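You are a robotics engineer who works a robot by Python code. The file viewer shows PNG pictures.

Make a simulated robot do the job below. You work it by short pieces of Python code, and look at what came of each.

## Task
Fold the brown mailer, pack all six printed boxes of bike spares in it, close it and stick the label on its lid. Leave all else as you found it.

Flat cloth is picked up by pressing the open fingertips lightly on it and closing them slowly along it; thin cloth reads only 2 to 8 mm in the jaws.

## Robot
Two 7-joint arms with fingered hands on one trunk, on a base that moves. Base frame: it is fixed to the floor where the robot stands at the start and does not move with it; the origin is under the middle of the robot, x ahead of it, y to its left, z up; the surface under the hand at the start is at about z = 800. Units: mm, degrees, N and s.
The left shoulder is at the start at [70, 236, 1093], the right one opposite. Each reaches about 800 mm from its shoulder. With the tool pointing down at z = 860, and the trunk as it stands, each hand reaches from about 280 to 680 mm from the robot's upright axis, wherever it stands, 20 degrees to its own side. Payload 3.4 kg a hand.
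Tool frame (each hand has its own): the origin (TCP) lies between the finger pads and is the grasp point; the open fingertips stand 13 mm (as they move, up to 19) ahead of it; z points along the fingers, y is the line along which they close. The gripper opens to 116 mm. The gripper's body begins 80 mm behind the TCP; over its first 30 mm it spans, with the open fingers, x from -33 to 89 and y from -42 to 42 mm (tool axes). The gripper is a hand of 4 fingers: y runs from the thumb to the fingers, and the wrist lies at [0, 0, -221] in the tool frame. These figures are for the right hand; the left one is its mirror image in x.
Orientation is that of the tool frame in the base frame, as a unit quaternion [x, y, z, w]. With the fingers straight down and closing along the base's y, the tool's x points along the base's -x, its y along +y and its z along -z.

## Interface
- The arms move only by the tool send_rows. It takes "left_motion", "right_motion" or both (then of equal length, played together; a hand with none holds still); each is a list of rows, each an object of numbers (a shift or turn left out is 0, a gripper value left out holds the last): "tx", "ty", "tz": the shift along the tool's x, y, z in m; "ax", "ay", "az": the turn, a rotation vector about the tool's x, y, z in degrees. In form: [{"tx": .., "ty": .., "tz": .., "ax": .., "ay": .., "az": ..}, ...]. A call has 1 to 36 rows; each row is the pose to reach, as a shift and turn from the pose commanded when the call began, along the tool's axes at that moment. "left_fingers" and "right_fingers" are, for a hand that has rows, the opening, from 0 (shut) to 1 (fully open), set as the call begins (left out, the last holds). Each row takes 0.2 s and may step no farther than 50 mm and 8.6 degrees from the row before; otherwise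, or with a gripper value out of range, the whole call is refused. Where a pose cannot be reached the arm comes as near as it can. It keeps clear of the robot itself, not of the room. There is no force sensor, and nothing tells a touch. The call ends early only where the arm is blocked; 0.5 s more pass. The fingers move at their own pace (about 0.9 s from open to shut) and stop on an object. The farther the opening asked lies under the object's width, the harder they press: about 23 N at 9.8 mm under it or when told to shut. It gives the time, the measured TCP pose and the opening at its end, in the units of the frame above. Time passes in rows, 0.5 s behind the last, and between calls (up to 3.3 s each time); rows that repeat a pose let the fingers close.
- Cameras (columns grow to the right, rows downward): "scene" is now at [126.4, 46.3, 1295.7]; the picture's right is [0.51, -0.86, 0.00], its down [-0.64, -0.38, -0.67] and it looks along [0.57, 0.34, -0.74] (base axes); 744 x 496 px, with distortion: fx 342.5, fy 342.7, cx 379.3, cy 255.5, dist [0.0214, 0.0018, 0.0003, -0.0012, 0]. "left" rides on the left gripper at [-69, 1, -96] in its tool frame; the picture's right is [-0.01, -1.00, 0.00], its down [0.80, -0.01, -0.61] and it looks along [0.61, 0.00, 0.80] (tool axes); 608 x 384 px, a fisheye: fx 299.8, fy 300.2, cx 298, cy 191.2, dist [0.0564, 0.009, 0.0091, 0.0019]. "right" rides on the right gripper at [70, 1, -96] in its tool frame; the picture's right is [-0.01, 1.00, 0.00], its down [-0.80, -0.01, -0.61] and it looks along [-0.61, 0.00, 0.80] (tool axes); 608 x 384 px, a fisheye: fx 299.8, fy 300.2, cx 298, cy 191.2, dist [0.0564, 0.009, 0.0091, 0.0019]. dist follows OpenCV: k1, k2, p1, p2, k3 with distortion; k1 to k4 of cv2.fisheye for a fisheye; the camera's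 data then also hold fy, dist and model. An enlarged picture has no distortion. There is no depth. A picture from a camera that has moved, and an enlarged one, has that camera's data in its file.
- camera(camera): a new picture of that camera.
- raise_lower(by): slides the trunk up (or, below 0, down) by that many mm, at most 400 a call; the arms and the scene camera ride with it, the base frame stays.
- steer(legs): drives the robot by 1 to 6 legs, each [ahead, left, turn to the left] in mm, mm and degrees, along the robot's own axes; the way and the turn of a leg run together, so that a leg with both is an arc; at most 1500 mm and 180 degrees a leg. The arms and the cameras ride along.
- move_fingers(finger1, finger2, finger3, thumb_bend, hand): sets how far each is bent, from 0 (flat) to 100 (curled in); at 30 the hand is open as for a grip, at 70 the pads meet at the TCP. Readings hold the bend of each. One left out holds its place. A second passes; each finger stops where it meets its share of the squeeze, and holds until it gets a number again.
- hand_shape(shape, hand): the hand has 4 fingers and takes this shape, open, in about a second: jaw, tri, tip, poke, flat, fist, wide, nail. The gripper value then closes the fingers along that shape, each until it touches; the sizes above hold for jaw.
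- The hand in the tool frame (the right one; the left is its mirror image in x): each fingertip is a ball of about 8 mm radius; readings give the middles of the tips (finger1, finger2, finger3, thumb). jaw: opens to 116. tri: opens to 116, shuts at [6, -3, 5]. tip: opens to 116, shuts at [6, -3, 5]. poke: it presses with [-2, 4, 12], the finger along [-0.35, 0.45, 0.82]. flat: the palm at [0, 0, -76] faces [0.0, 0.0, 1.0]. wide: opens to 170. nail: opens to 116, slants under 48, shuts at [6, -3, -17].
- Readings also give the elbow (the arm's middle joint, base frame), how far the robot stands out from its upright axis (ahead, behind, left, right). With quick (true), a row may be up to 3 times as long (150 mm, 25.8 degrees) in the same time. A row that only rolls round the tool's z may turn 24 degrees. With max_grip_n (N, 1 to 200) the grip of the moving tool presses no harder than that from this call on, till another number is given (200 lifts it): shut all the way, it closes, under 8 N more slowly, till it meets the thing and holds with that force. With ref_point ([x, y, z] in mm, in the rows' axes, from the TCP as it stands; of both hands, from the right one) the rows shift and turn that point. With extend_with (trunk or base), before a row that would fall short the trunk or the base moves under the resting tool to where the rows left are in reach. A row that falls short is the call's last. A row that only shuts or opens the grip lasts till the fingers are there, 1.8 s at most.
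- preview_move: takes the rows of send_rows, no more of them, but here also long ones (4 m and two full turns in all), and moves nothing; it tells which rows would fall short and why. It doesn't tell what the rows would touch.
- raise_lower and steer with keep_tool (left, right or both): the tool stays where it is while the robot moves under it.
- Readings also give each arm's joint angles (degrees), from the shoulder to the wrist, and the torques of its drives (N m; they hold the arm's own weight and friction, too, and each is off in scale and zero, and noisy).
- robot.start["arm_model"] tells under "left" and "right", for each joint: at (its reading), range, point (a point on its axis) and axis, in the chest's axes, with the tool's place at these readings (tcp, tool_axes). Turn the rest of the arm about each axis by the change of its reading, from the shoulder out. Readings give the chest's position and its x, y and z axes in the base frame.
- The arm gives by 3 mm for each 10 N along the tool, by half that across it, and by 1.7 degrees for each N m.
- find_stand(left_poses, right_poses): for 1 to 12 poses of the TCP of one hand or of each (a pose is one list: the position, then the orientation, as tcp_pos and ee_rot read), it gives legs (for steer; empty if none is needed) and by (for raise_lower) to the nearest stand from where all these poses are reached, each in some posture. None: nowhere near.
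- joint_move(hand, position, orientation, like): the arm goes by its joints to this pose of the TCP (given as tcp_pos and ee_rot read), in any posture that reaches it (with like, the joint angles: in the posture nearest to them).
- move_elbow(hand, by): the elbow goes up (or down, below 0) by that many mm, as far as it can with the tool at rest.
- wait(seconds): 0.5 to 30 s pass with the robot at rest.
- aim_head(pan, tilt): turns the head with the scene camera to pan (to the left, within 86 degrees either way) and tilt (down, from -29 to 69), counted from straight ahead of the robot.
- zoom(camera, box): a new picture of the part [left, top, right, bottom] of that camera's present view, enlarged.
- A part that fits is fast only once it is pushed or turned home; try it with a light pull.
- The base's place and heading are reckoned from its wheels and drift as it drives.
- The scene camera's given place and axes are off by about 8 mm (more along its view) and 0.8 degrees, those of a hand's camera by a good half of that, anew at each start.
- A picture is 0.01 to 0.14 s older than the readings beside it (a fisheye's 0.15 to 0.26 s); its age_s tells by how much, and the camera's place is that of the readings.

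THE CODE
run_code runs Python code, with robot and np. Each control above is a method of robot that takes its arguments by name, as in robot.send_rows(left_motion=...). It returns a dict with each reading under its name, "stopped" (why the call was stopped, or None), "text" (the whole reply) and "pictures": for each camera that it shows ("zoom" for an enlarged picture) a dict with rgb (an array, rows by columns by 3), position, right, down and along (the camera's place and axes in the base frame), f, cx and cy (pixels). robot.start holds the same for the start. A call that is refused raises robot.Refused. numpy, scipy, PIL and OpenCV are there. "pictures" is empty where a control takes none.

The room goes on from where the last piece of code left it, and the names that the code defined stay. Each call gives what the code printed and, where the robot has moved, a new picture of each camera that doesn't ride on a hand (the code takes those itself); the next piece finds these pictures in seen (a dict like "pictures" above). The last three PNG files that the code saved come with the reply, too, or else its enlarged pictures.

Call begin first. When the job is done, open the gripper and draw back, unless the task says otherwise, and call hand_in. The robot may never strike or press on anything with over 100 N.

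Request:
begin()

```text
The code runs in /workdir/runs/start0.
time_s: 0.0
left_tcp_pos: [278.6, 376.9, 968.7]
left_ee_rot: [0.0, 1.0, -0.001, -0.002]
left_opening: 115.8
left_shape: jaw
left_bend: [30.0, 30.0, 30.0, 30.0]
left_fingertips: [[-18.6, 66.4, 4.7], [19.4, 66.1, 4.9], [19.5, -65.5, 4.8], [-19.3, -66.4, 5.4]]
left_joint angles: [-49.5, 73.9, 76.7, 136.5, 102.1, -115.3, 124.4]
left_joint torques: [2.67, 4.83, 4.93, -0.77, -0.01, 0.03, -0.01]
left_elbow: [35.1, 505.8, 1058.9]
right_tcp_pos: [404.9, 74.6, 934.1]
right_ee_rot: [0.0, 1.0, -0.001, 0.0]
right_opening: 115.8
right_shape: jaw
right_bend: [30.0, 30.0, 30.0, 30.0]
right_fingertips: [[18.7, 65.8, 4.6], [-18.6, 66.7, 5.4], [-19.2, -66.4, 4.8], [18.8, -65.8, 5.2]]
right_joint angles: [76.1, -2.2, -64.8, 86.8, 73.2, -114.0, -7.8]
right_joint torques: [12.05, -1.18, 7.79, 1.49, 0.04, 0.02, 0.08]
right_elbow: [335.1, -200.8, 1039.2]
trunk travel left (down, up): [-600.0, 340.0]
robot x, y, heading: [1.9, -1.5, -0.1]
stands out: [444.0, 263.0, 574.0, 295.0]
chest position: [2.8, 2.3, 1093.2]
chest axes: [[1.0, 0.0, -0.002], [0.0, 1.0, -0.0018], [0.002, 0.0018, 1.0]]
head pan, tilt: [30.8, 47.9]
at 0 s; pictures: scene
```

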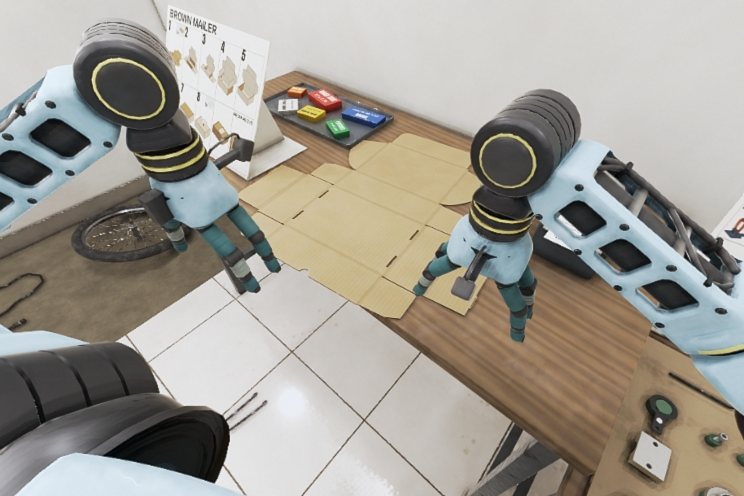

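```python
from PIL import Image
import json
def save(p,name):
    Image.fromarray(p['rgb']).save(name)
print(robot.start.keys())
print(robot.start['arm_model'])
r=robot.zoom(camera='scene',box=[150,0,300,180]); save(r['pictures']['zoom'],'a.png')
r=robot.camera(camera='left'); save(r['pictures']['left'],'b.png')
r=robot.camera(camera='right'); save(r['pictures']['right'],'c.png')
print({k:v for k,v in r['pictures']['right'].items() if k!='rgb'})
```

```text
dict_keys(['stopped', 'text', 'time_s', 'left_tcp_pos', 'left_ee_rot', 'left_opening', 'left_shape', 'left_bend', 'left_fingertips', 'left_joint angles', 'left_joint torques', 'left_elbow', 'right_tcp_pos', 'right_ee_rot', 'right_opening', 'right_shape', 'right_bend', 'right_fingertips', 'right_joint angles', 'right_joint torques', 'right_elbow', 'trunk travel left (down, up)', 'robot x, y, heading', 'stands out', 'chest position', 'chest axes', 'head pan, tilt', 'pictures', 'arm_model'])
{'left': {'at': [-49.54, 73.9, 76.7, 136.54, 102.06, -115.28, 124.42], 'range': [[-66.0, 170.0], [-23.0, 147.0], [-147.0, 147.0], [2.0, 144.0], [-164.0, 164.0], [-115.0, 115.0], [-172.0, 172.0]], 'point': [[67.8, 167.3, 0.5], [67.8, 234.2, 0.6], [50.6, 313.0, -14.0], [34.9, 504.7, -35.8], [120.9, 479.5, 11.3], [274.5, 373.8, 99.7], [274.7, 373.9, 44.7]], 'axis': [[0.0, -1.0, -0.0018], [0.6504, 0.0013, -0.7596], [0.2107, -0.9611, 0.1787], [0.4651, -0.0622, -0.8831], [-0.7443, 0.5125, -0.4282], [-0.5658, -0.8246, -0.0033], [-0.0029, -0.0021, 1.0]], 'slides': [False, False, False, False, False, False, False], 'tcp': [275.2, 374.2, -121.7], 'tool_axes': [[-1.0, 0.0006, -0.0029], [0.0006, 1.0, 0.0021], [0.0029, 0.0021, -1.0]]}, 'right': {'at': [76.07, -2.16, -64.78, 86.83, 73.16, -114.01, -7.78], 'range': [[-66.0, 170.0], [-23.0, 147.0],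 [-147.0, 147.0], [2.0, 144.0], [-164.0, 164.0], [-115.0, 115.0], [-172.0, 172.0]], 'point': [[67.8, -171.1, -0.1], [67.8, -238.0, -0.2], [147.5, -234.9, -19.8], [335.2, -201.7, -53.3], [374.8, -114.3, -21.0], [400.0, 72.3, 63.5], [400.2, 72.4, 8.5]], 'axis': [[0.0, -1.0, -0.0018], [-0.2388, 0.0017, -0.9711], [0.9704, 0.038, -0.2386], [0.2316, -0.4273, 0.8739], [0.1223, 0.904, 0.4096], [0.9908, -0.1353, 0.0028], [0.0031, 0.0025, -1.0]], 'slides': [False, False, False, False, False, False, False], 'tcp': [400.7, 72.9, -157.9], 'tool_axes': [[-1.0, -0.0001, -0.0031], [-0.0001, 1.0, 0.0025], [0.0031, 0.0025, -1.0]]}}
{'position': array([ 336. ,   78.4, 1029.8]), 'right': array([ 0.0096,  1.    , -0.001 ]), 'down': array([ 0.7948, -0.007 ,  0.6067]), 'along': array([ 0.6067, -0.0067, -0.7949]), 'f': 299.8, 'cx': 298.0, 'cy': 191.2, 'fy': 300.2, 'dist': array([0.0564, 0.009 , 0.0091, 0.0019]), 'model': 'fisheye', 'age_s': 0.244}
at 0 s; pictures: a.png, b.png, c.png
```

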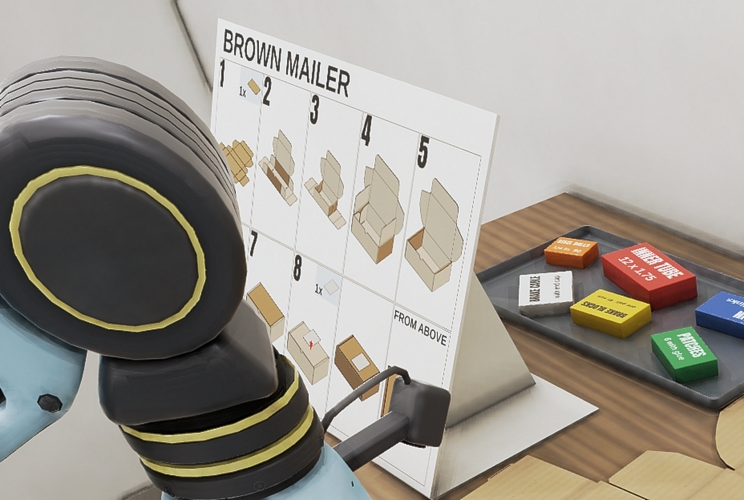

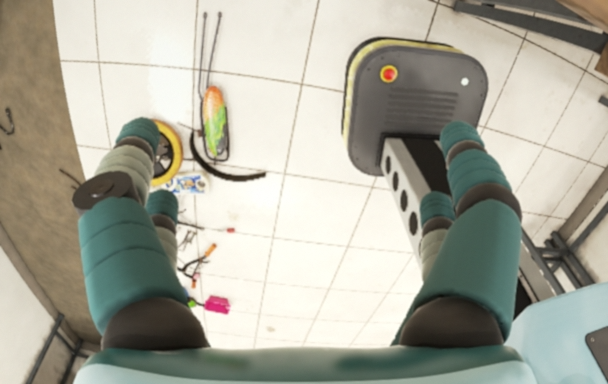

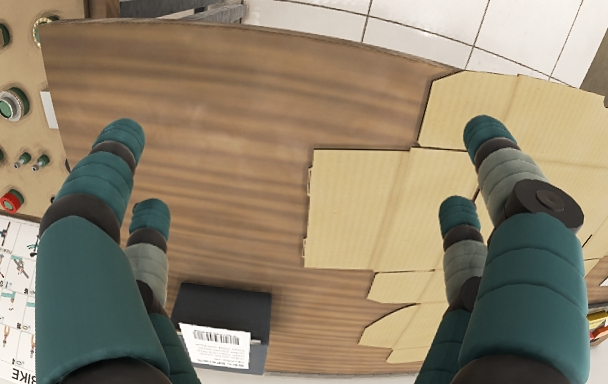

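```python
import cv2
from scipy.spatial.transform import Rotation as Rot, Slerp
np.set_printoptions(precision=1,suppress=True,linewidth=160)
S={'r':robot.start}
def upd(r):
    if 'left_tcp_pos' in r: S['r']=r
    return r
def ray(p,u,v):
    K=np.array([[p['f'],0,p['cx']],[0,p.get('fy',p['f']),p['cy']],[0,0,1.]])
    pt=np.array([[[u,v]]],float)
    if p.get('model')=='fisheye':
        x,y=cv2.fisheye.undistortPoints(pt,K,np.array(p['dist'],float).reshape(4,1))[0,0]
    elif p.get('dist') is not None:
        x,y=cv2.undistortPoints(pt,K,np.array(p['dist'],float))[0,0]
    else:
        x,y=(u-p['cx'])/p['f'],(v-p['cy'])/p.get('fy',p['f'])
    d=x*np.array(p['right'])+y*np.array(p['down'])+np.array(p['along'])
    return np.array(p['position'],float),d/np.linalg.norm(d)
def onz(p,u,v,z):
    o,d=ray(p,u,v); return o+d*(z-o[2])/d[2]
def proj(p,P):
    P=np.atleast_2d(np.array(P,float))-np.array(p['position'])
    C=np.stack([P@np.array(p['right']),P@np.array(p['down']),P@np.array(p['along'])],1)
    K=np.array([[p['f'],0,p['cx']],[0,p.get('fy',p['f']),p['cy']],[0,0,1.]])
    if p.get('model')=='fisheye':
        r=np.hypot(C[:,0],C[:,1]); th=np.arctan2(r,C[:,2]); k=p['dist']
        td=th*(1+k[0]*th**2+k[1]*th**4+k[2]*th**6+k[3]*th**8)
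        return np.stack([K[0,0]*td*C[:,0]/(r+1e-9)+K[0,2],K[1,1]*td*C[:,1]/(r+1e-9)+K[1,2]],1)
    x=C[:,0]/C[:,2];y=C[:,1]/C[:,2]
    if p.get('dist') is not None:
        k1,k2,p1,p2,k3=p['dist']; r2=x*x+y*y; f=1+k1*r2+k2*r2*r2+k3*r2**3
        x,y=x*f+2*p1*x*y+p2*(r2+2*x*x), y*f+p1*(r2+2*y*y)+2*p2*x*y
    return np.stack([K[0,0]*x+K[0,2],K[1,1]*y+K[1,2]],1)
def tri(obs):
    A=np.zeros((3,3));b=np.zeros(3)
    for p,u,v in obs:
        o,d=ray(p,u,v);M=np.eye(3)-np.outer(d,d);A+=M;b+=M@o
    X=np.linalg.solve(A,b)
    return X,[np.linalg.norm(np.cross(X-ray(p,u,v)[0],ray(p,u,v)[1])) for p,u,v in obs]
def cam(c,name=None):
    p=robot.camera(camera=c)['pictures'][c]
    if name: save(p,name)
    return p
def zoom(c,box,name=None):
    p=robot.zoom(camera=c,box=[int(b) for b in box])['pictures']['zoom']
    if name: save(p,name)
    return p
p0=robot.start['pictures']['scene']
for n,(u,v) in dict(tabl=(298,70),tabr=(588,475),a=(240,197),b=(400,319),c=(475,315),d=(405,135),e=(330,110),prn=(570,260),card=(248,180)).items():
    print(n,onz(p0,u,v,800))
r=upd(robot.raise_lower(by=250)); print(r['text'])
```

```text
tabl [1153.3 1009.3  800. ]
tabr [ 330.2 -130.1  800. ]
a [500.8 638.8 800. ]
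b [404.7 171.4 800. ]
c [476.1  66.8 800. ]
d [940.9 445.7 800. ]
e [955.2 718.  800. ]
prn [686.2 -45.8 800. ]
card [557.5 670.5 800. ]
time_s: 3.7
left_tcp_pos: [280.3, 378.4, 1218.4]
left_ee_rot: [0.0, 1.0, -0.001, -0.002]
left_opening: 115.8
left_shape: jaw
left_bend: [30.0, 30.0, 30.0, 30.0]
left_fingertips: [[-18.6, 66.4, 4.7], [19.4, 66.1, 4.9], [19.5, -65.5, 4.8], [-19.3, -66.4, 5.4]]
left_joint angles: [-48.8, 73.8, 76.1, 136.5, 102.1, -115.5, 124.5]
left_joint torques: [3.07, 5.24, 5.31, -0.57, 0.05, -0.09, 0.03]
left_elbow: [34.6, 506.9, 1304.5]
right_tcp_pos: [406.0, 76.4, 1183.6]
right_ee_rot: [0.0, 1.0, -0.001, -0.001]
right_opening: 115.8
right_shape: jaw
right_bend: [30.0, 30.0, 30.0, 30.0]
right_fingertips: [[18.7, 65.8, 4.6], [-18.6, 66.7, 5.4], [-19.2, -66.4, 4.8], [18.8, -65.8, 5.2]]
right_joint angles: [76.1, -2.3, -64.6, 86.8, 73.2, -114.3, -7.8]
right_joint torques: [12.21, -0.69, 7.88, 1.87, 0.05, -0.11, 0.13]
right_elbow: [337.2, -196.7, 1288.8]
trunk travel left (down, up): [-850.0, 90.0]
robot x, y, heading: [1.9, -1.5, -0.1]
stands out: [445.0, 263.0, 575.0, 294.0]
chest position: [2.3, 3.4, 1342.7]
chest axes: [[1.0, 0.0, -0.0022], [0.0, 1.0, -0.0019], [0.0022, 0.0019, 1.0]]
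head pan, tilt: [30.8, 47.9]
at 4 s; pictures: scene
```

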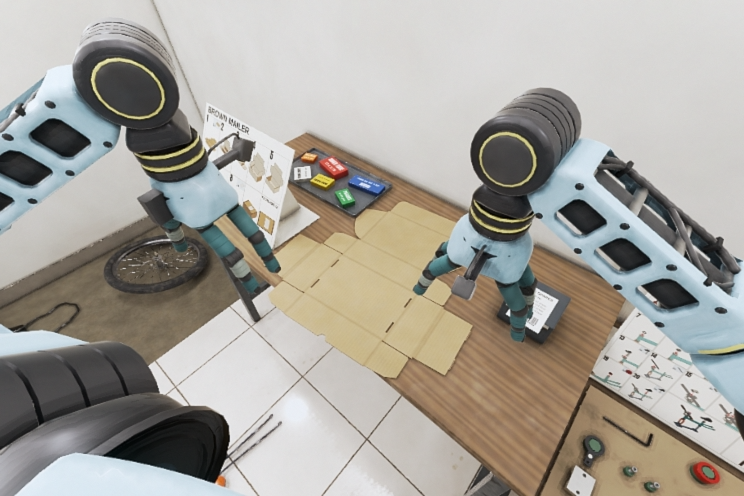

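```python
CMD={}
def meas(h):
    r=S['r']; return np.array(r[h+'_tcp_pos'],float),Rot.from_quat(r[h+'_ee_rot'])
def sync(h=None):
    for k in ([h] if h else ['left','right']): CMD[k]=meas(k)
sync()
def Rm(z,y):
    z=np.array(z,float);z/=np.linalg.norm(z);y=np.array(y,float);y=y-z*(y@z);y/=np.linalg.norm(y)
    return Rot.from_matrix(np.stack([np.cross(y,z),y,z],1))
def nsteps(a,b,mm,deg):
    return max(1,int(np.ceil(max(np.linalg.norm(b[0]-a[0])/mm,np.degrees((a[1].inv()*b[1]).magnitude())/deg)-1e-6)))
def interp(a,b,n):
    rv=(a[1].inv()*b[1]).as_rotvec()
    return [(a[0]+(b[0]-a[0])*i/n,a[1]*Rot.from_rotvec(rv*i/n)) for i in range(1,n+1)]
def torows(c,poses):
    out=[]
    for p,R in poses:
        t=c[1].inv().apply(p-c[0])/1000;a=np.degrees((c[1].inv()*R).as_rotvec())
        out.append(dict(tx=float(t[0]),ty=float(t[1]),tz=float(t[2]),ax=float(a[0]),ay=float(a[1]),az=float(a[2])))
    return out
def norm_wp(h,wps):
    if isinstance(wps,tuple): wps=[wps]
    out=[];prev=CMD[h]
    for p,R in wps:
        prev=(prev[0] if p is None else np.array(p,float),prev[1] if R is None else R);out.append(prev)
    return out
def plan(L,R,mm,deg):
    W={h:norm_wp(h,w) for h,w in (('left',L),('right',R)) if w is not None}
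    n=max(len(w) for w in W.values())
    for h in W: W[h]=[CMD[h]]+W[h]+[W[h][-1]]*(n-len(W[h]))
    P={h:[] for h in W}
    for i in range(n):
        k=max(nsteps(W[h][i],W[h][i+1],mm,deg) for h in W)
        for h in W: P[h]+=interp(W[h][i],W[h][i+1],k)
    return P
def st(hs=('left','right')):
    r=S['r']
    for h in hs:
        p,R=meas(h);c=CMD[h]
        print(h,p,'err',p-c[0],'%.1f deg'%np.degrees((R.inv()*c[1]).magnitude()),'open',r[h+'_opening'],'J',r[h+'_joint angles'],'elb',r[h+'_elbow'])
def go(L=None,R=None,lf=None,rf=None,mm=40,deg=8,hold=0,quiet=False,**kw):
    P=plan(L,R,mm,deg)
    for h in P: P[h]+=[P[h][-1]]*hold
    n=len(next(iter(P.values())))
    for s in range(0,n,36):
        a=dict(kw)
        for h in P: a[h+'_motion']=torows(CMD[h],P[h][s:s+36])
        if lf is not None and 'left' in P: a['left_fingers']=lf
        if rf is not None and 'right' in P: a['right_fingers']=rf
        r=upd(robot.send_rows(**a))
        if r['stopped']:
            print('STOPPED',r['stopped']);
            for h in P: sync(h)
            st(P.keys()); return False
        for h in P: CMD[h]=P[h][s:s+36][-1]
    if not quiet: st(P.keys())
    return True
def prev(L=None,R=None):
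    a={}
    for h,w in (('left',L),('right',R)):
        if w is not None: a[h+'_motion']=torows(CMD[h],norm_wp(h,w))
    t=robot.preview_move(**a)['text'];print(t);return t
DOWN=Rm([0,0,-1],[0,1,0])
prev(L=([230,520,1100],DOWN),R=([330,-350,1150],DOWN))
```

```text
every row is in reach
left fingertips at the last pose, as now bent (base frame): [[247.0, 584.0, 1097.0], [209.0, 584.0, 1096.0], [209.0, 452.0, 1096.0], [247.0, 452.0, 1096.0]]
right fingertips at the last pose, as now bent (base frame): [[309.0, -285.0, 1144.0], [347.0, -285.0, 1145.0], [347.0, -417.0, 1144.0], [309.0, -417.0, 1144.0]]
at 4 s; pictures: scene
```

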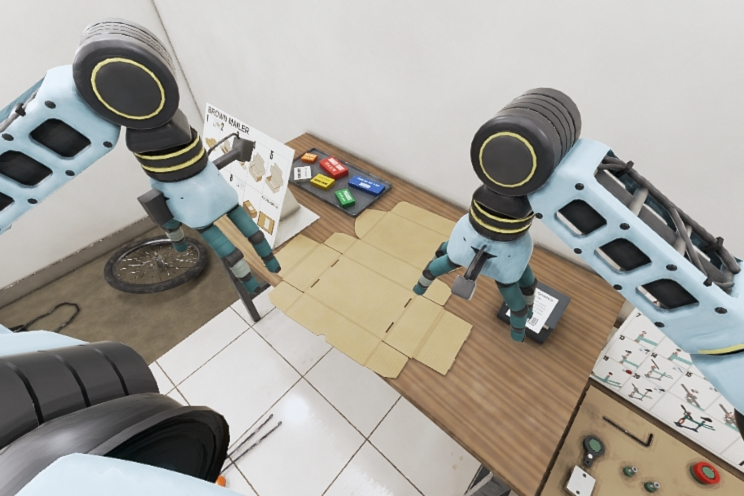

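```python
go(L=([120,520,1050],DOWN),R=([330,-350,1120],DOWN))
p1=cam('scene')
zoom('scene',[180,90,330,260],'a.png')
zoom('scene',[260,180,500,390],'b.png')
```

```text
left [ 118.3  519.4 1050.4] err [-1.7 -0.6  0.4] 0.3 deg open 115.8 J [-59.9, 21.2, 72.1, 130.4, 64.7, -103.2, 63.0] elb [-137.7, 357.8, 1214.0]
right [ 326.8 -351.2 1119.8] err [-3.2 -1.2 -0.2] 0.1 deg open 115.8 J [76.1, 96.8, -77.3, 133.7, 90.5, -88.0, -52.9] elb [66.9, -509.1, 1351.1]
at 7 s; pictures: scene, a.png, b.png
```

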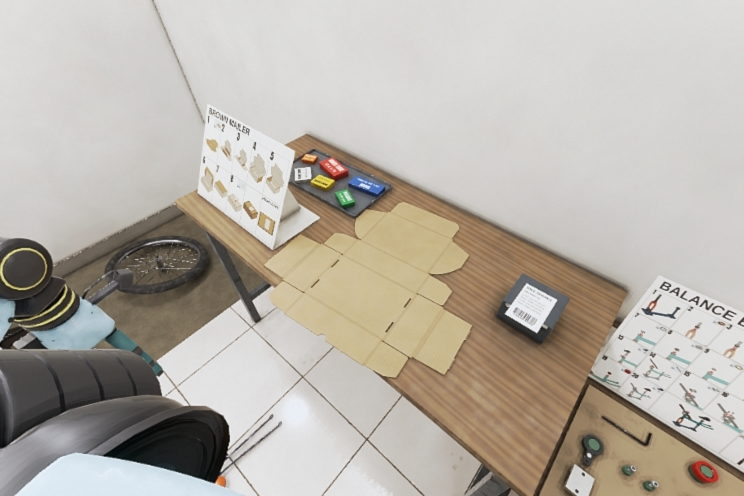

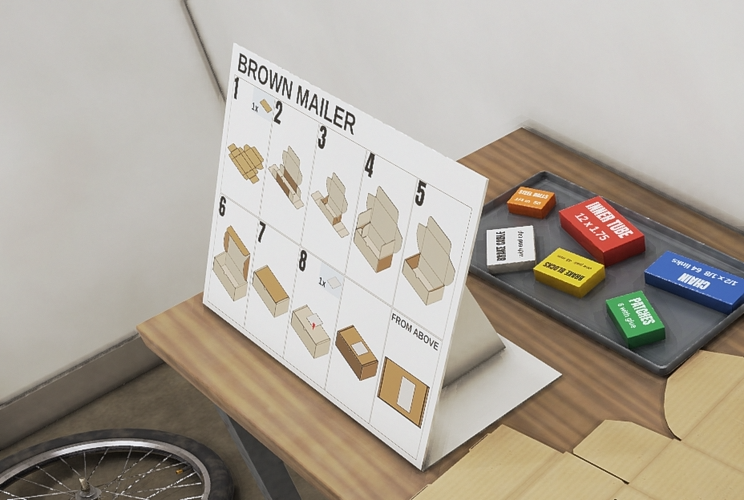

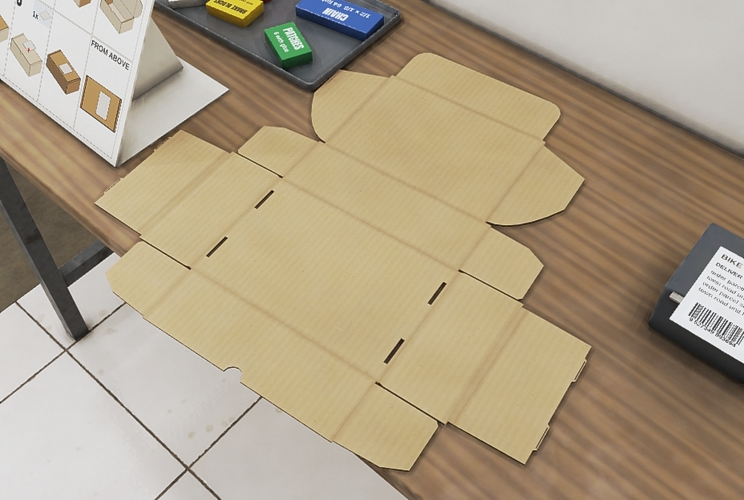

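```python
for n,(u,v) in dict(tabNL=(176,202),tabFL=(307,133),tabFR=(627,291),tabN=(520,494),cardR=(273,250),cardL=(197,193),trayN=(355,217),prn=(540,343)).items():
    print(n,onz(p1,u,v,800))
pz=zoom('scene',[260,180,500,390])
for n,(u,v) in dict(slotL1=(207,256),slotL2=(273,191),slotR1=(386,363),slotR2=(444,283),R1=(527,465),R2=(591,346),L1=(95,204),L2=(181,130),f1=(333,441),f2=(130,300),t1=(430,53),t2=(558,108)).items():
    print(n,onz(pz,u,v,802))
zoom('scene',[198,108,258,178],'a.png')
zoom('scene',[235,125,298,200],'b.png')
zoom('scene',[195,155,285,245],'c.png')
```

```text
tabNL [ 561.5 1103.8  800. ]
tabFL [1155.1 1019.9  800. ]
tabFR [ 931.4 -243.2  800. ]
tabN [ 338.7 -121.6  800. ]
cardR [560.7 671.3 800. ]
cardL [ 630.8 1083.9  800. ]
trayN [808.2 543.5 800. ]
prn [658.1 -82.9 800. ]
slotL1 [508.1 486.9 802. ]
slotL2 [626.4 479.5 802. ]
slotR1 [494.2 245.2 802. ]
slotR2 [612.3 239.7 802. ]
R1 [469.   78.9 802. ]
R2 [619.8  72.6 802. ]
L1 [500.8 650.2 802. ]
L2 [651.6 643.1 802. ]
f1 [396.3 246.9 802. ]
f2 [418.7 521.5 802. ]
t1 [955.2 438.9 802. ]
t2 [940.8 238.7 802. ]
at 7 s; pictures: a.png, b.png, c.png
```

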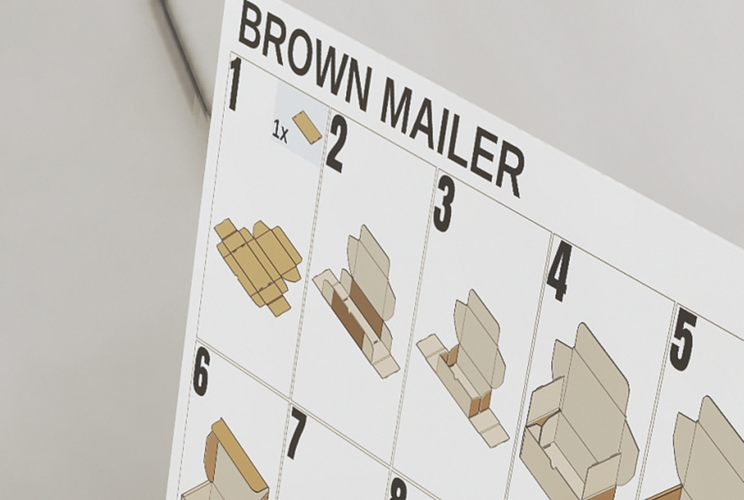

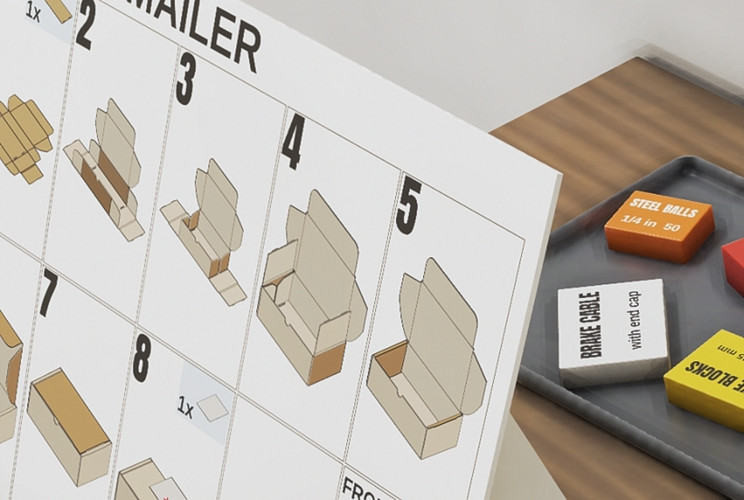

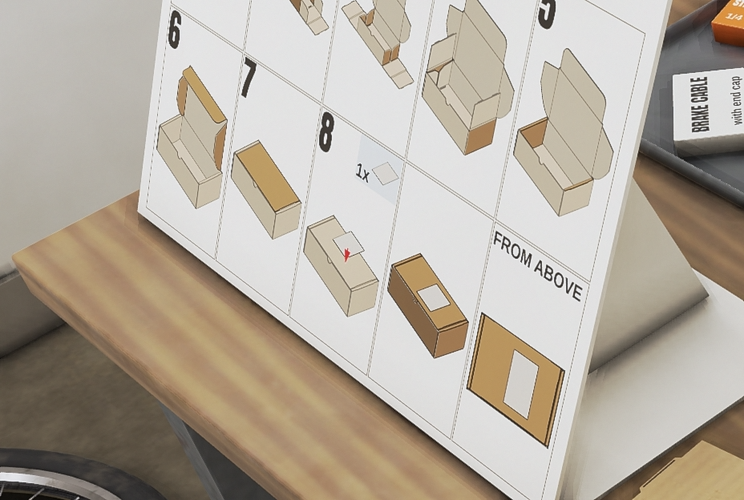

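```python
for n,(u,v) in dict(sp1=(272,416),sp2=(281,422),sp3=(225,460),wheel=(158,264),legL=(257,321),legR=(470,490)).items():
    print(n,onz(p1,u,v,0))
pl=cam('left','a.png'); pr=cam('right','b.png')
upd(robot.aim_head(pan=60,tilt=69))
p2=cam('scene')
```

```text
sp1 [301.2 679.9   0. ]
sp2 [302.6 630.9   0. ]
sp3 [ 87.9 725.4   0. ]
wheel [ 600.2 1843.3    0. ]
legL [ 609.2 1068.     0. ]
legR [ 484.5 -136.4    0. ]
at 8 s; pictures: scene, a.png, b.png
```

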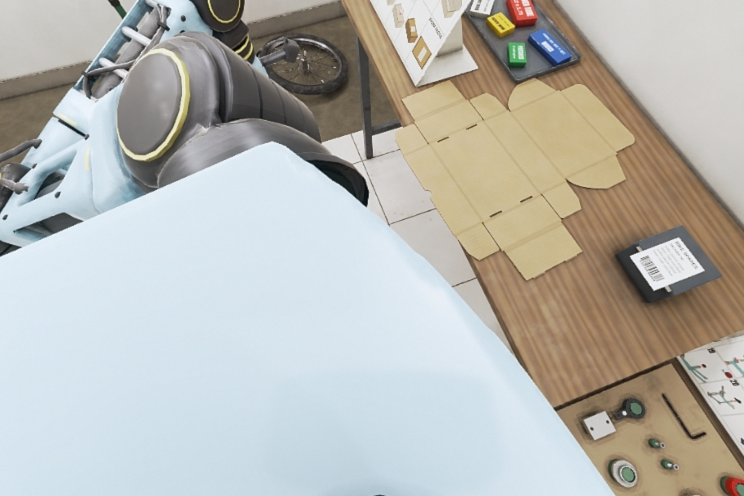

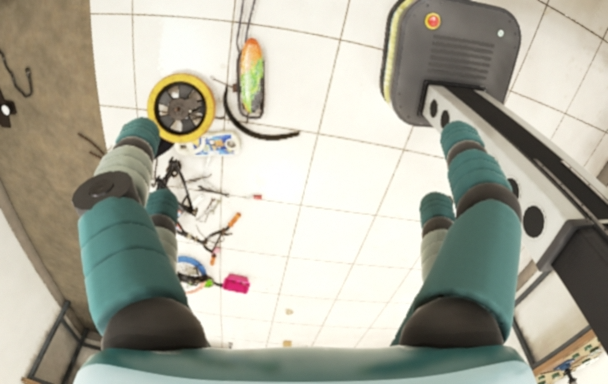

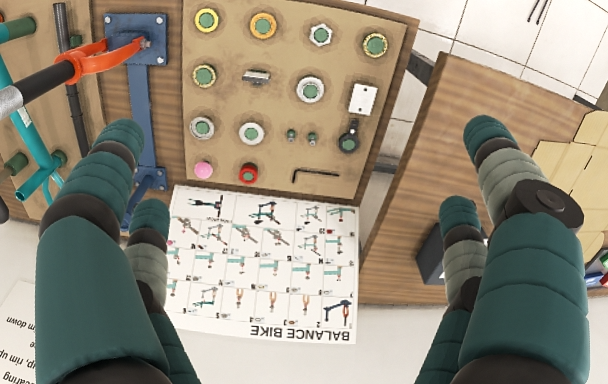

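```python
for n,(u,v) in dict(mud1=(299,133),mud2=(262,138),rack=(263,115),rack2=(265,60),rack3=(252,5),red=(260,197),base1=(381,90),base2=(392,2),base3=(420,125),base4=(520,20),base5=(505,110)).items():
    print(n,onz(pl,u,v,0),onz(pl,u,v,200))
print(S['r']['text'])
```

```text
mud1 [-374.1  513.3    0. ] [-276.3  514.5  200. ]
mud2 [-398.4  671.4    0. ] [-296.4  645.1  200. ]
rack [-292.1  661.8    0. ] [-208.7  637.2  200. ]
rack2 [-64.4 644.7   0. ] [-20.6 623.  200. ]
rack3 [141.5 685.1   0. ] [149.3 656.4 200. ]
red [-719.6  700.4    0. ] [-561.7  669.   200. ]
base1 [-172.7  188.2    0. ] [-110.1  246.1  200. ]
base2 [169.5 186.2   0. ] [172.5 244.4 200. ]
base3 [-317.3  -10.2    0. ] [-229.5   82.3  200. ]
base4 [ 187.6 -367.6    0. ] [ 187.4 -212.9  200. ]
base5 [-209.3 -422.4    0. ] [-140.3 -258.1  200. ]
time_s: 7.9
left_tcp_pos: [118.7, 519.3, 1050.5]
left_ee_rot: [0.0, 1.0, 0.002, 0.002]
left_opening: 115.8
left_shape: jaw
left_bend: [30.0, 30.0, 30.0, 30.0]
left_fingertips: [[-18.6, 66.4, 4.7], [19.4, 66.1, 4.9], [19.5, -65.5, 4.8], [-19.3, -66.4, 5.4]]
left_joint angles: [-59.9, 21.2, 72.1, 130.5, 64.6, -103.2, 63.1]
left_joint torques: [-4.22, 3.32, 5.11, 2.47, 0.01, 0.01, 0.01]
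left_elbow: [-137.7, 357.8, 1214.0]
right_tcp_pos: [327.0, -350.9, 1119.8]
right_ee_rot: [0.0, 1.0, 0.0, -0.001]
right_opening: 115.8
right_shape: jaw
right_bend: [30.0, 30.0, 30.0, 30.0]
right_fingertips: [[18.7, 65.8, 4.6], [-18.6, 66.7, 5.4], [-19.2, -66.4, 4.8], [18.8, -65.8, 5.2]]
right_joint angles: [76.1, 96.6, -77.3, 133.7, 90.4, -88.2, -52.7]
right_joint torques: [3.81, 2.8, 7.55, 0.33, 0.03, -0.07, 0.14]
right_elbow: [67.7, -513.4, 1350.0]
trunk travel left (down, up): [-850.0, 90.0]
robot x, y, heading: [1.9, -1.5, -0.1]
stands out: [377.0, 263.0, 595.0, 576.0]
chest position: [0.7, -0.2, 1343.9]
chest axes: [[1.0, 0.0, -0.0003], [0.0, 1.0, 0.0], [0.0003, 0.0, 1.0]]
head pan, tilt: [59.9, 68.7]
at 8 s; pictures: none, as the robot has not moved
```

```python
upd(robot.aim_head(pan=0,tilt=55))
r=upd(robot.steer(legs=[[0,330,0],[90,0,-3]]));print(r['text']);sync()
```

```text
time_s: 13.1
left_tcp_pos: [243.8, 836.6, 1050.9]
left_ee_rot: [0.03, 1.0, 0.002, 0.0]
left_opening: 115.8
left_shape: jaw
left_bend: [30.0, 30.0, 30.0, 30.0]
left_fingertips: [[-18.6, 66.4, 4.7], [19.4, 66.1, 4.9], [19.5, -65.5, 4.8], [-19.3, -66.4, 5.4]]
left_joint angles: [-59.9, 21.3, 72.1, 130.4, 64.6, -103.2, 63.1]
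left_joint torques: [-4.34, 3.64, 5.53, 2.3, -0.01, -0.04, -0.01]
left_elbow: [-24.7, 692.5, 1211.6]
right_tcp_pos: [398.1, -44.3, 1119.1]
right_ee_rot: [0.031, 1.0, -0.001, -0.002]
right_opening: 115.8
right_shape: jaw
right_bend: [30.0, 30.0, 30.0, 30.0]
right_fingertips: [[18.7, 65.8, 4.6], [-18.6, 66.7, 5.4], [-19.2, -66.4, 4.8], [18.8, -65.8, 5.2]]
right_joint angles: [76.1, 96.6, -77.3, 133.7, 90.4, -88.2, -52.7]
right_joint torques: [3.83, 2.62, 7.71, 0.07, 0.04, -0.08, 0.13]
right_elbow: [126.0, -188.4, 1348.3]
trunk travel left (down, up): [-851.0, 89.0]
robot x, y, heading: [91.4, 323.2, -3.1]
stands out: [380.0, 263.0, 595.0, 576.0]
chest position: [94.8, 324.8, 1344.3]
chest axes: [[0.9981, -0.0613, -0.0028], [0.0613, 0.9981, -0.0001], [0.0028, -0.0001, 1.0]]
head pan, tilt: [0.1, 55.0]
at 13 s; pictures: scene
```

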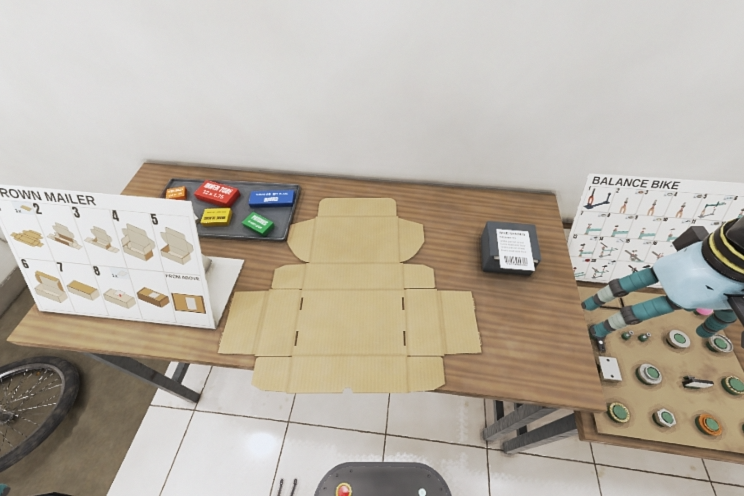

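```python
p3=cam('scene')
zA=zoom('scene',[205,190,505,400],'a.png')
zB=zoom('scene',[0,190,225,335],'b.png')
zC=zoom('scene',[455,205,575,285],'c.png')
```

```text
at 13 s; pictures: a.png, b.png, c.png
```

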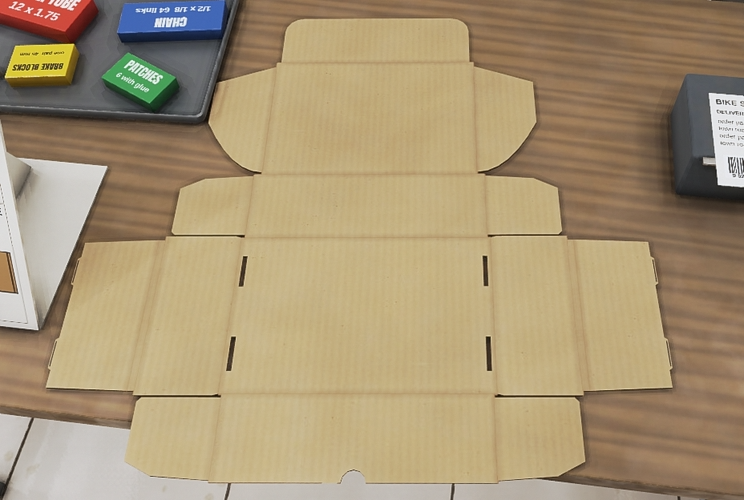

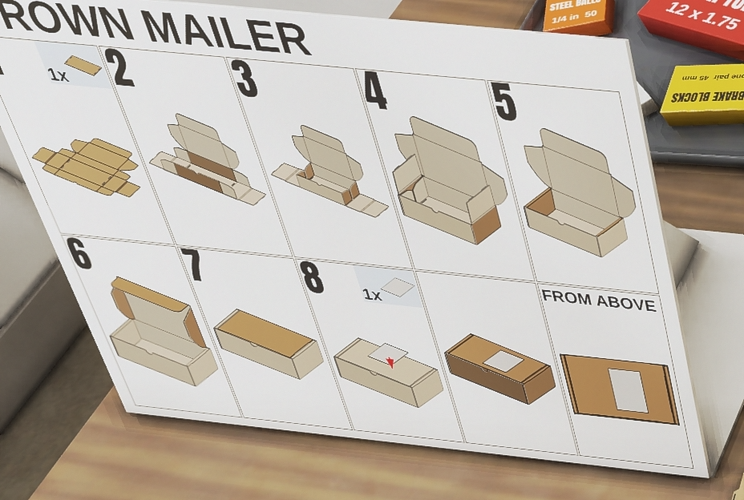

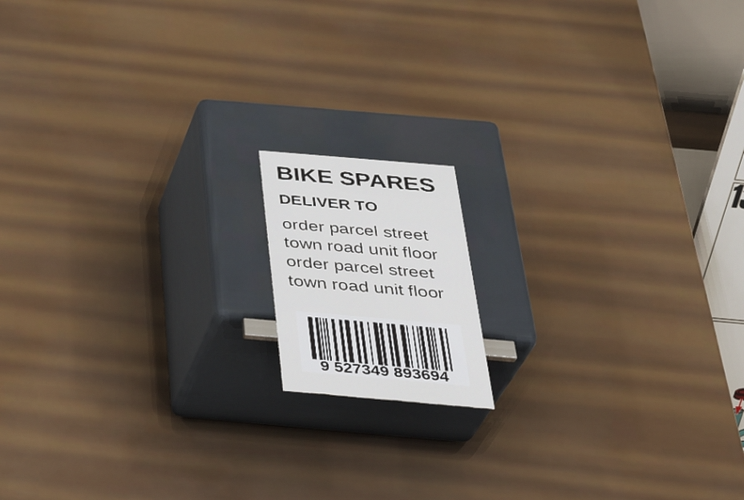

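```python
from PIL import ImageDraw
def rect(p,x0,x1,y0,y1,z=802,s=1.5,name=None,grid=50):
    # top view, up = +x, left = +y
    xs=np.arange(x1,x0,-1/s);ys=np.arange(y1,y0,-1/s)
    X,Y=np.meshgrid(xs,ys,indexing='ij')
    uv=proj(p,np.stack([X.ravel(),Y.ravel(),np.full(X.size,z)],1)).reshape(X.shape+(2,)).astype(np.float32)
    im=Image.fromarray(cv2.remap(p['rgb'],uv[...,0],uv[...,1],cv2.INTER_CUBIC))
    d=ImageDraw.Draw(im,'RGBA')
    if grid:
        for x in range(int(np.ceil(x0/grid))*grid,int(x1),grid):
            d.line([(0,(x1-x)*s),(im.width,(x1-x)*s)],fill=(0,0,255,50));d.text((2,(x1-x)*s),str(x),fill=(0,0,255,255))
        for y in range(int(np.ceil(y0/grid))*grid,int(y1),grid):
            d.line([((y1-y)*s,0),((y1-y)*s,im.height)],fill=(0,0,255,50));d.text(((y1-y)*s+2,2),str(y),fill=(0,0,255,255))
    if name: im.save(name)
    return im
rect(zA,380,980,50,680,name='a.png')
zoom('scene',[40,215,130,275],'b.png')
zoom('scene',[110,215,205,275],'c.png')
```

```text
at 13 s; pictures: a.png, b.png, c.png
```

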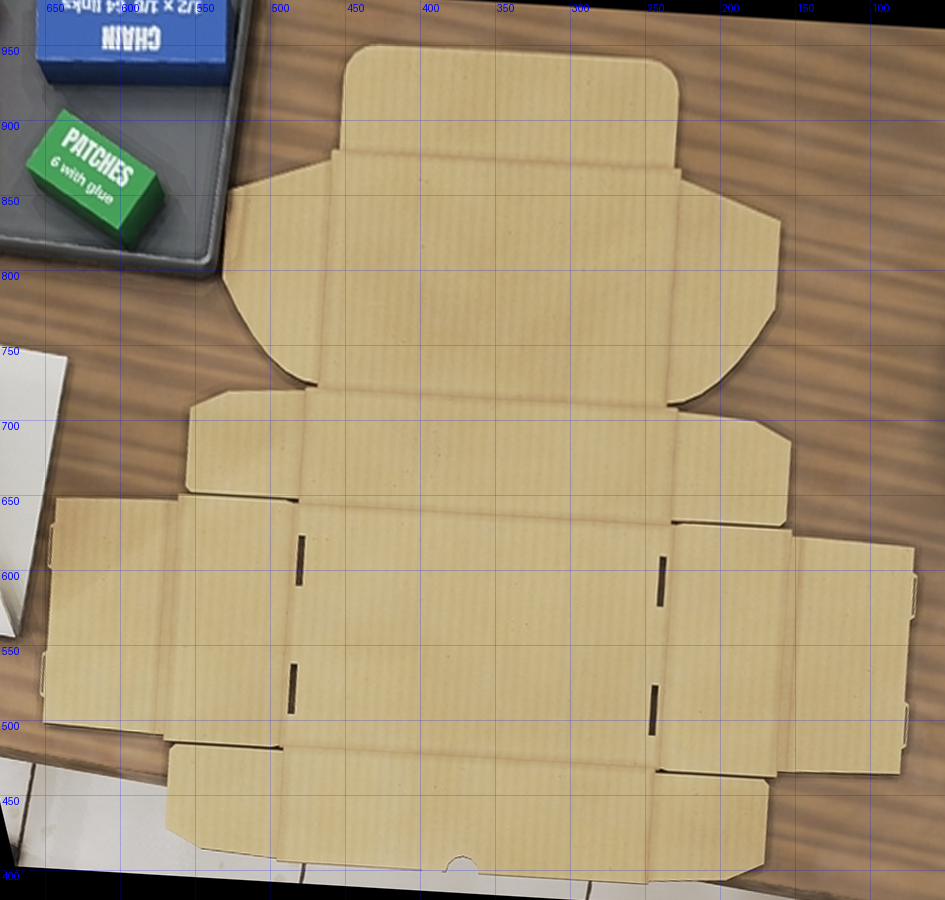

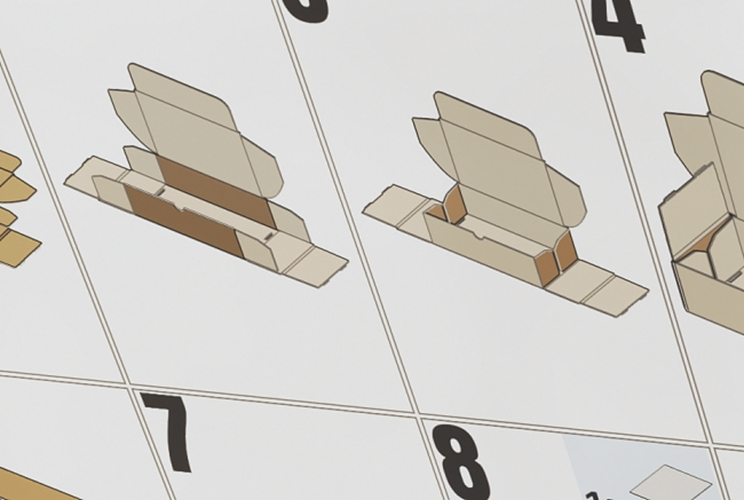

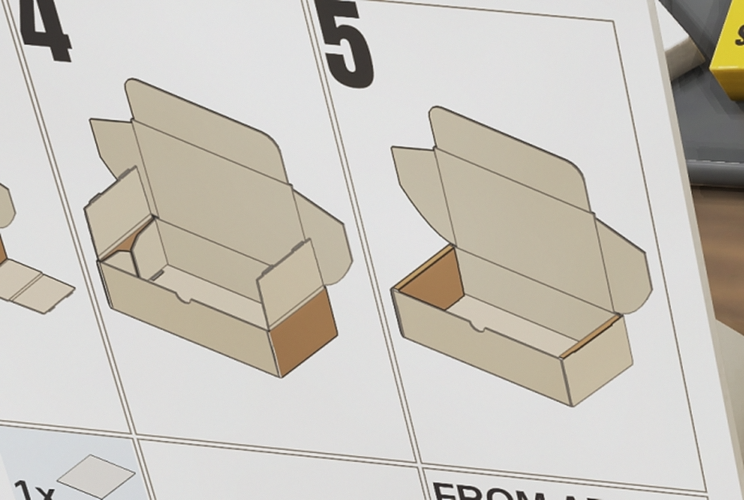

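```python
H0=np.radians(-3.3)
def Rz(a): return Rot.from_euler('z',a,degrees=True)
Rr=Rm([0,1,0],[1,0,0])
prev(R=([430,300,1200],Rr))
Rr2=Rm([0,1,0],[-1,0,0])
prev(R=([430,300,1200],Rr2))
print(Rr.as_matrix(),Rr2.as_matrix())
```

```text
every row is in reach
right fingertips at the last pose, as now bent (base frame): [[493.0, 305.0, 1220.0], [493.0, 305.0, 1182.0], [361.0, 305.0, 1182.0], [361.0, 305.0, 1220.0]]
right hand would fall short: row 1 (row 1: joint 4 at its end (1 is at the shoulder); short by 269.0 mm and 93.0 degrees; another posture of the arm reaches the last pose; with extend_with the robot looks for a place from which the rows are in reach)
right fingertips at the last pose, as now bent (base frame): [[361.0, 305.0, 1182.0], [361.0, 305.0, 1220.0], [493.0, 305.0, 1220.0], [493.0, 305.0, 1182.0]]
[[0. 1. 0.]
 [0. 0. 1.]
 [1. 0. 0.]] [[ 0. -1.  0.]
 [ 0.  0.  1.]
 [-1.  0.  0.]]
at 13 s; pictures: scene
```

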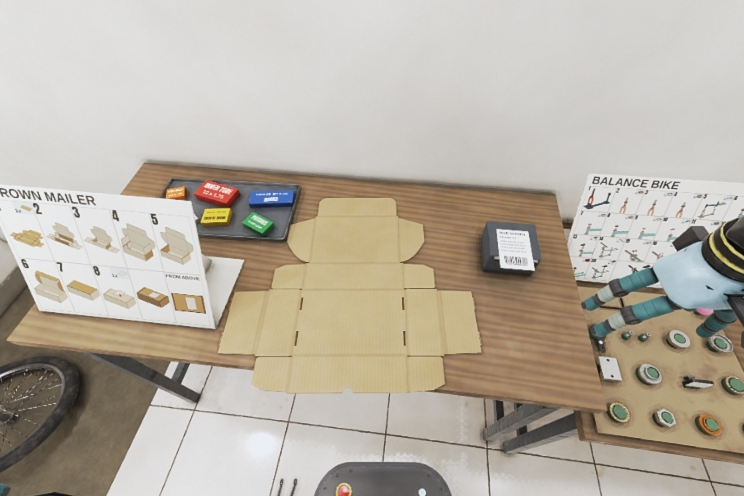

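```python
go(R=([400,330,1300],Rr))
def zat(c,P,w,name=None,p=None):
    p=p or cam(c)
    u,v=proj(p,P)[0];H,W=p['rgb'].shape[:2];h=w*H/W
    l=min(max(u-w/2,0),W-w);t=min(max(v-h/2,0),H-h)
    return zoom(c,[l,t,l+w,t+h],name)
def sheet(ims,name,cols=2):
    ims=[Image.fromarray(i['rgb']) if isinstance(i,dict) else i for i in ims]
    w=max(i.width for i in ims);h=max(i.height for i in ims);rows=(len(ims)+cols-1)//cols
    o=Image.new('RGB',(w*cols,h*rows))
    for k,i in enumerate(ims): o.paste(i,((k%cols)*w,(k//cols)*h))
    o.save(name)
def shape(h,s): 
    r=upd(robot.hand_shape(shape=s,hand=h));return r
def tips(h):
    r=S['r'];p,R=meas(h);return R.apply(np.array(r[h+'_fingertips'],float))+p
ims=[]
for s in ['jaw','nail','flat','poke']:
    r=shape('right',s);print(s,r['right_bend'],r['right_fingertips'])
    ims.append(zat('scene',[400,280,1300],330))
sheet(ims,'a.png')
shape('right','nail');ims=[]
for f in [0.4,0.25,0.1,0]:
    go(R=(None,None),rf=f,hold=4,quiet=True);r=S['r'];print(f,r['right_opening'],r['right_bend'],r['right_fingertips'])
    ims.append(zat('scene',[400,300,1300],200))
sheet(ims,'b.png')
```

```text
right [ 397.7  329.8 1301.4] err [-2.3 -0.2  1.4] 0.2 deg open 115.8 J [57.5, 65.9, -66.7, 139.6, 154.3, -23.7, 13.5] elb [252.3, -158.5, 1278.2]
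jaw [30.0, 30.0, 30.0, 30.0] [[18.7, 65.8, 4.6], [-18.6, 66.7, 5.4], [-19.2, -66.4, 4.8], [18.8, -65.8, 5.2]]
nail [30.0, 30.0, 30.0, 30.0] [[18.7, 65.8, 4.6], [-18.6, 66.7, 5.4], [-19.2, -66.4, 4.8], [18.8, -65.8, 5.2]]
flat [51.0, 62.0, 62.0, 0.0] [[18.7, 28.7, 14.6], [-19.5, 13.0, 13.9], [-18.6, -13.0, 13.9], [19.3, 18.1, 2.7]]
poke [73.0, 73.0, 73.0, 30.0] [[18.6, 12.6, -17.1], [-18.8, 12.4, -17.0], [-19.5, -12.3, -16.7], [1.5, 1.1, 5.8]]
0.4 46.7 [59.0, 58.0, 58.0, 48.0] [[19.5, 28.1, -13.9], [-18.7, 28.9, -13.9], [-18.6, -27.9, -14.0], [19.1, -27.8, -13.7]]
0.25 28.4 [64.0, 64.0, 64.0, 48.0] [[18.7, 21.4, -17.0], [-19.1, 21.7, -16.6], [-19.4, -22.4, -16.6], [18.3, -22.1, -17.0]]
0.1 10.9 [72.0, 72.0, 72.0, 48.0] [[19.0, 14.0, -17.9], [-18.9, 14.1, -17.6], [-19.2, -14.5, -16.5], [19.2, -13.9, -17.7]]
0 0.2 [77.0, 77.0, 77.0, 56.0] [[18.9, 4.9, -19.5], [-18.8, 5.2, -18.2], [-19.3, -5.1, -17.6], [19.7, -5.3, -19.1]]
at 28 s; pictures: scene, a.png, b.png
```

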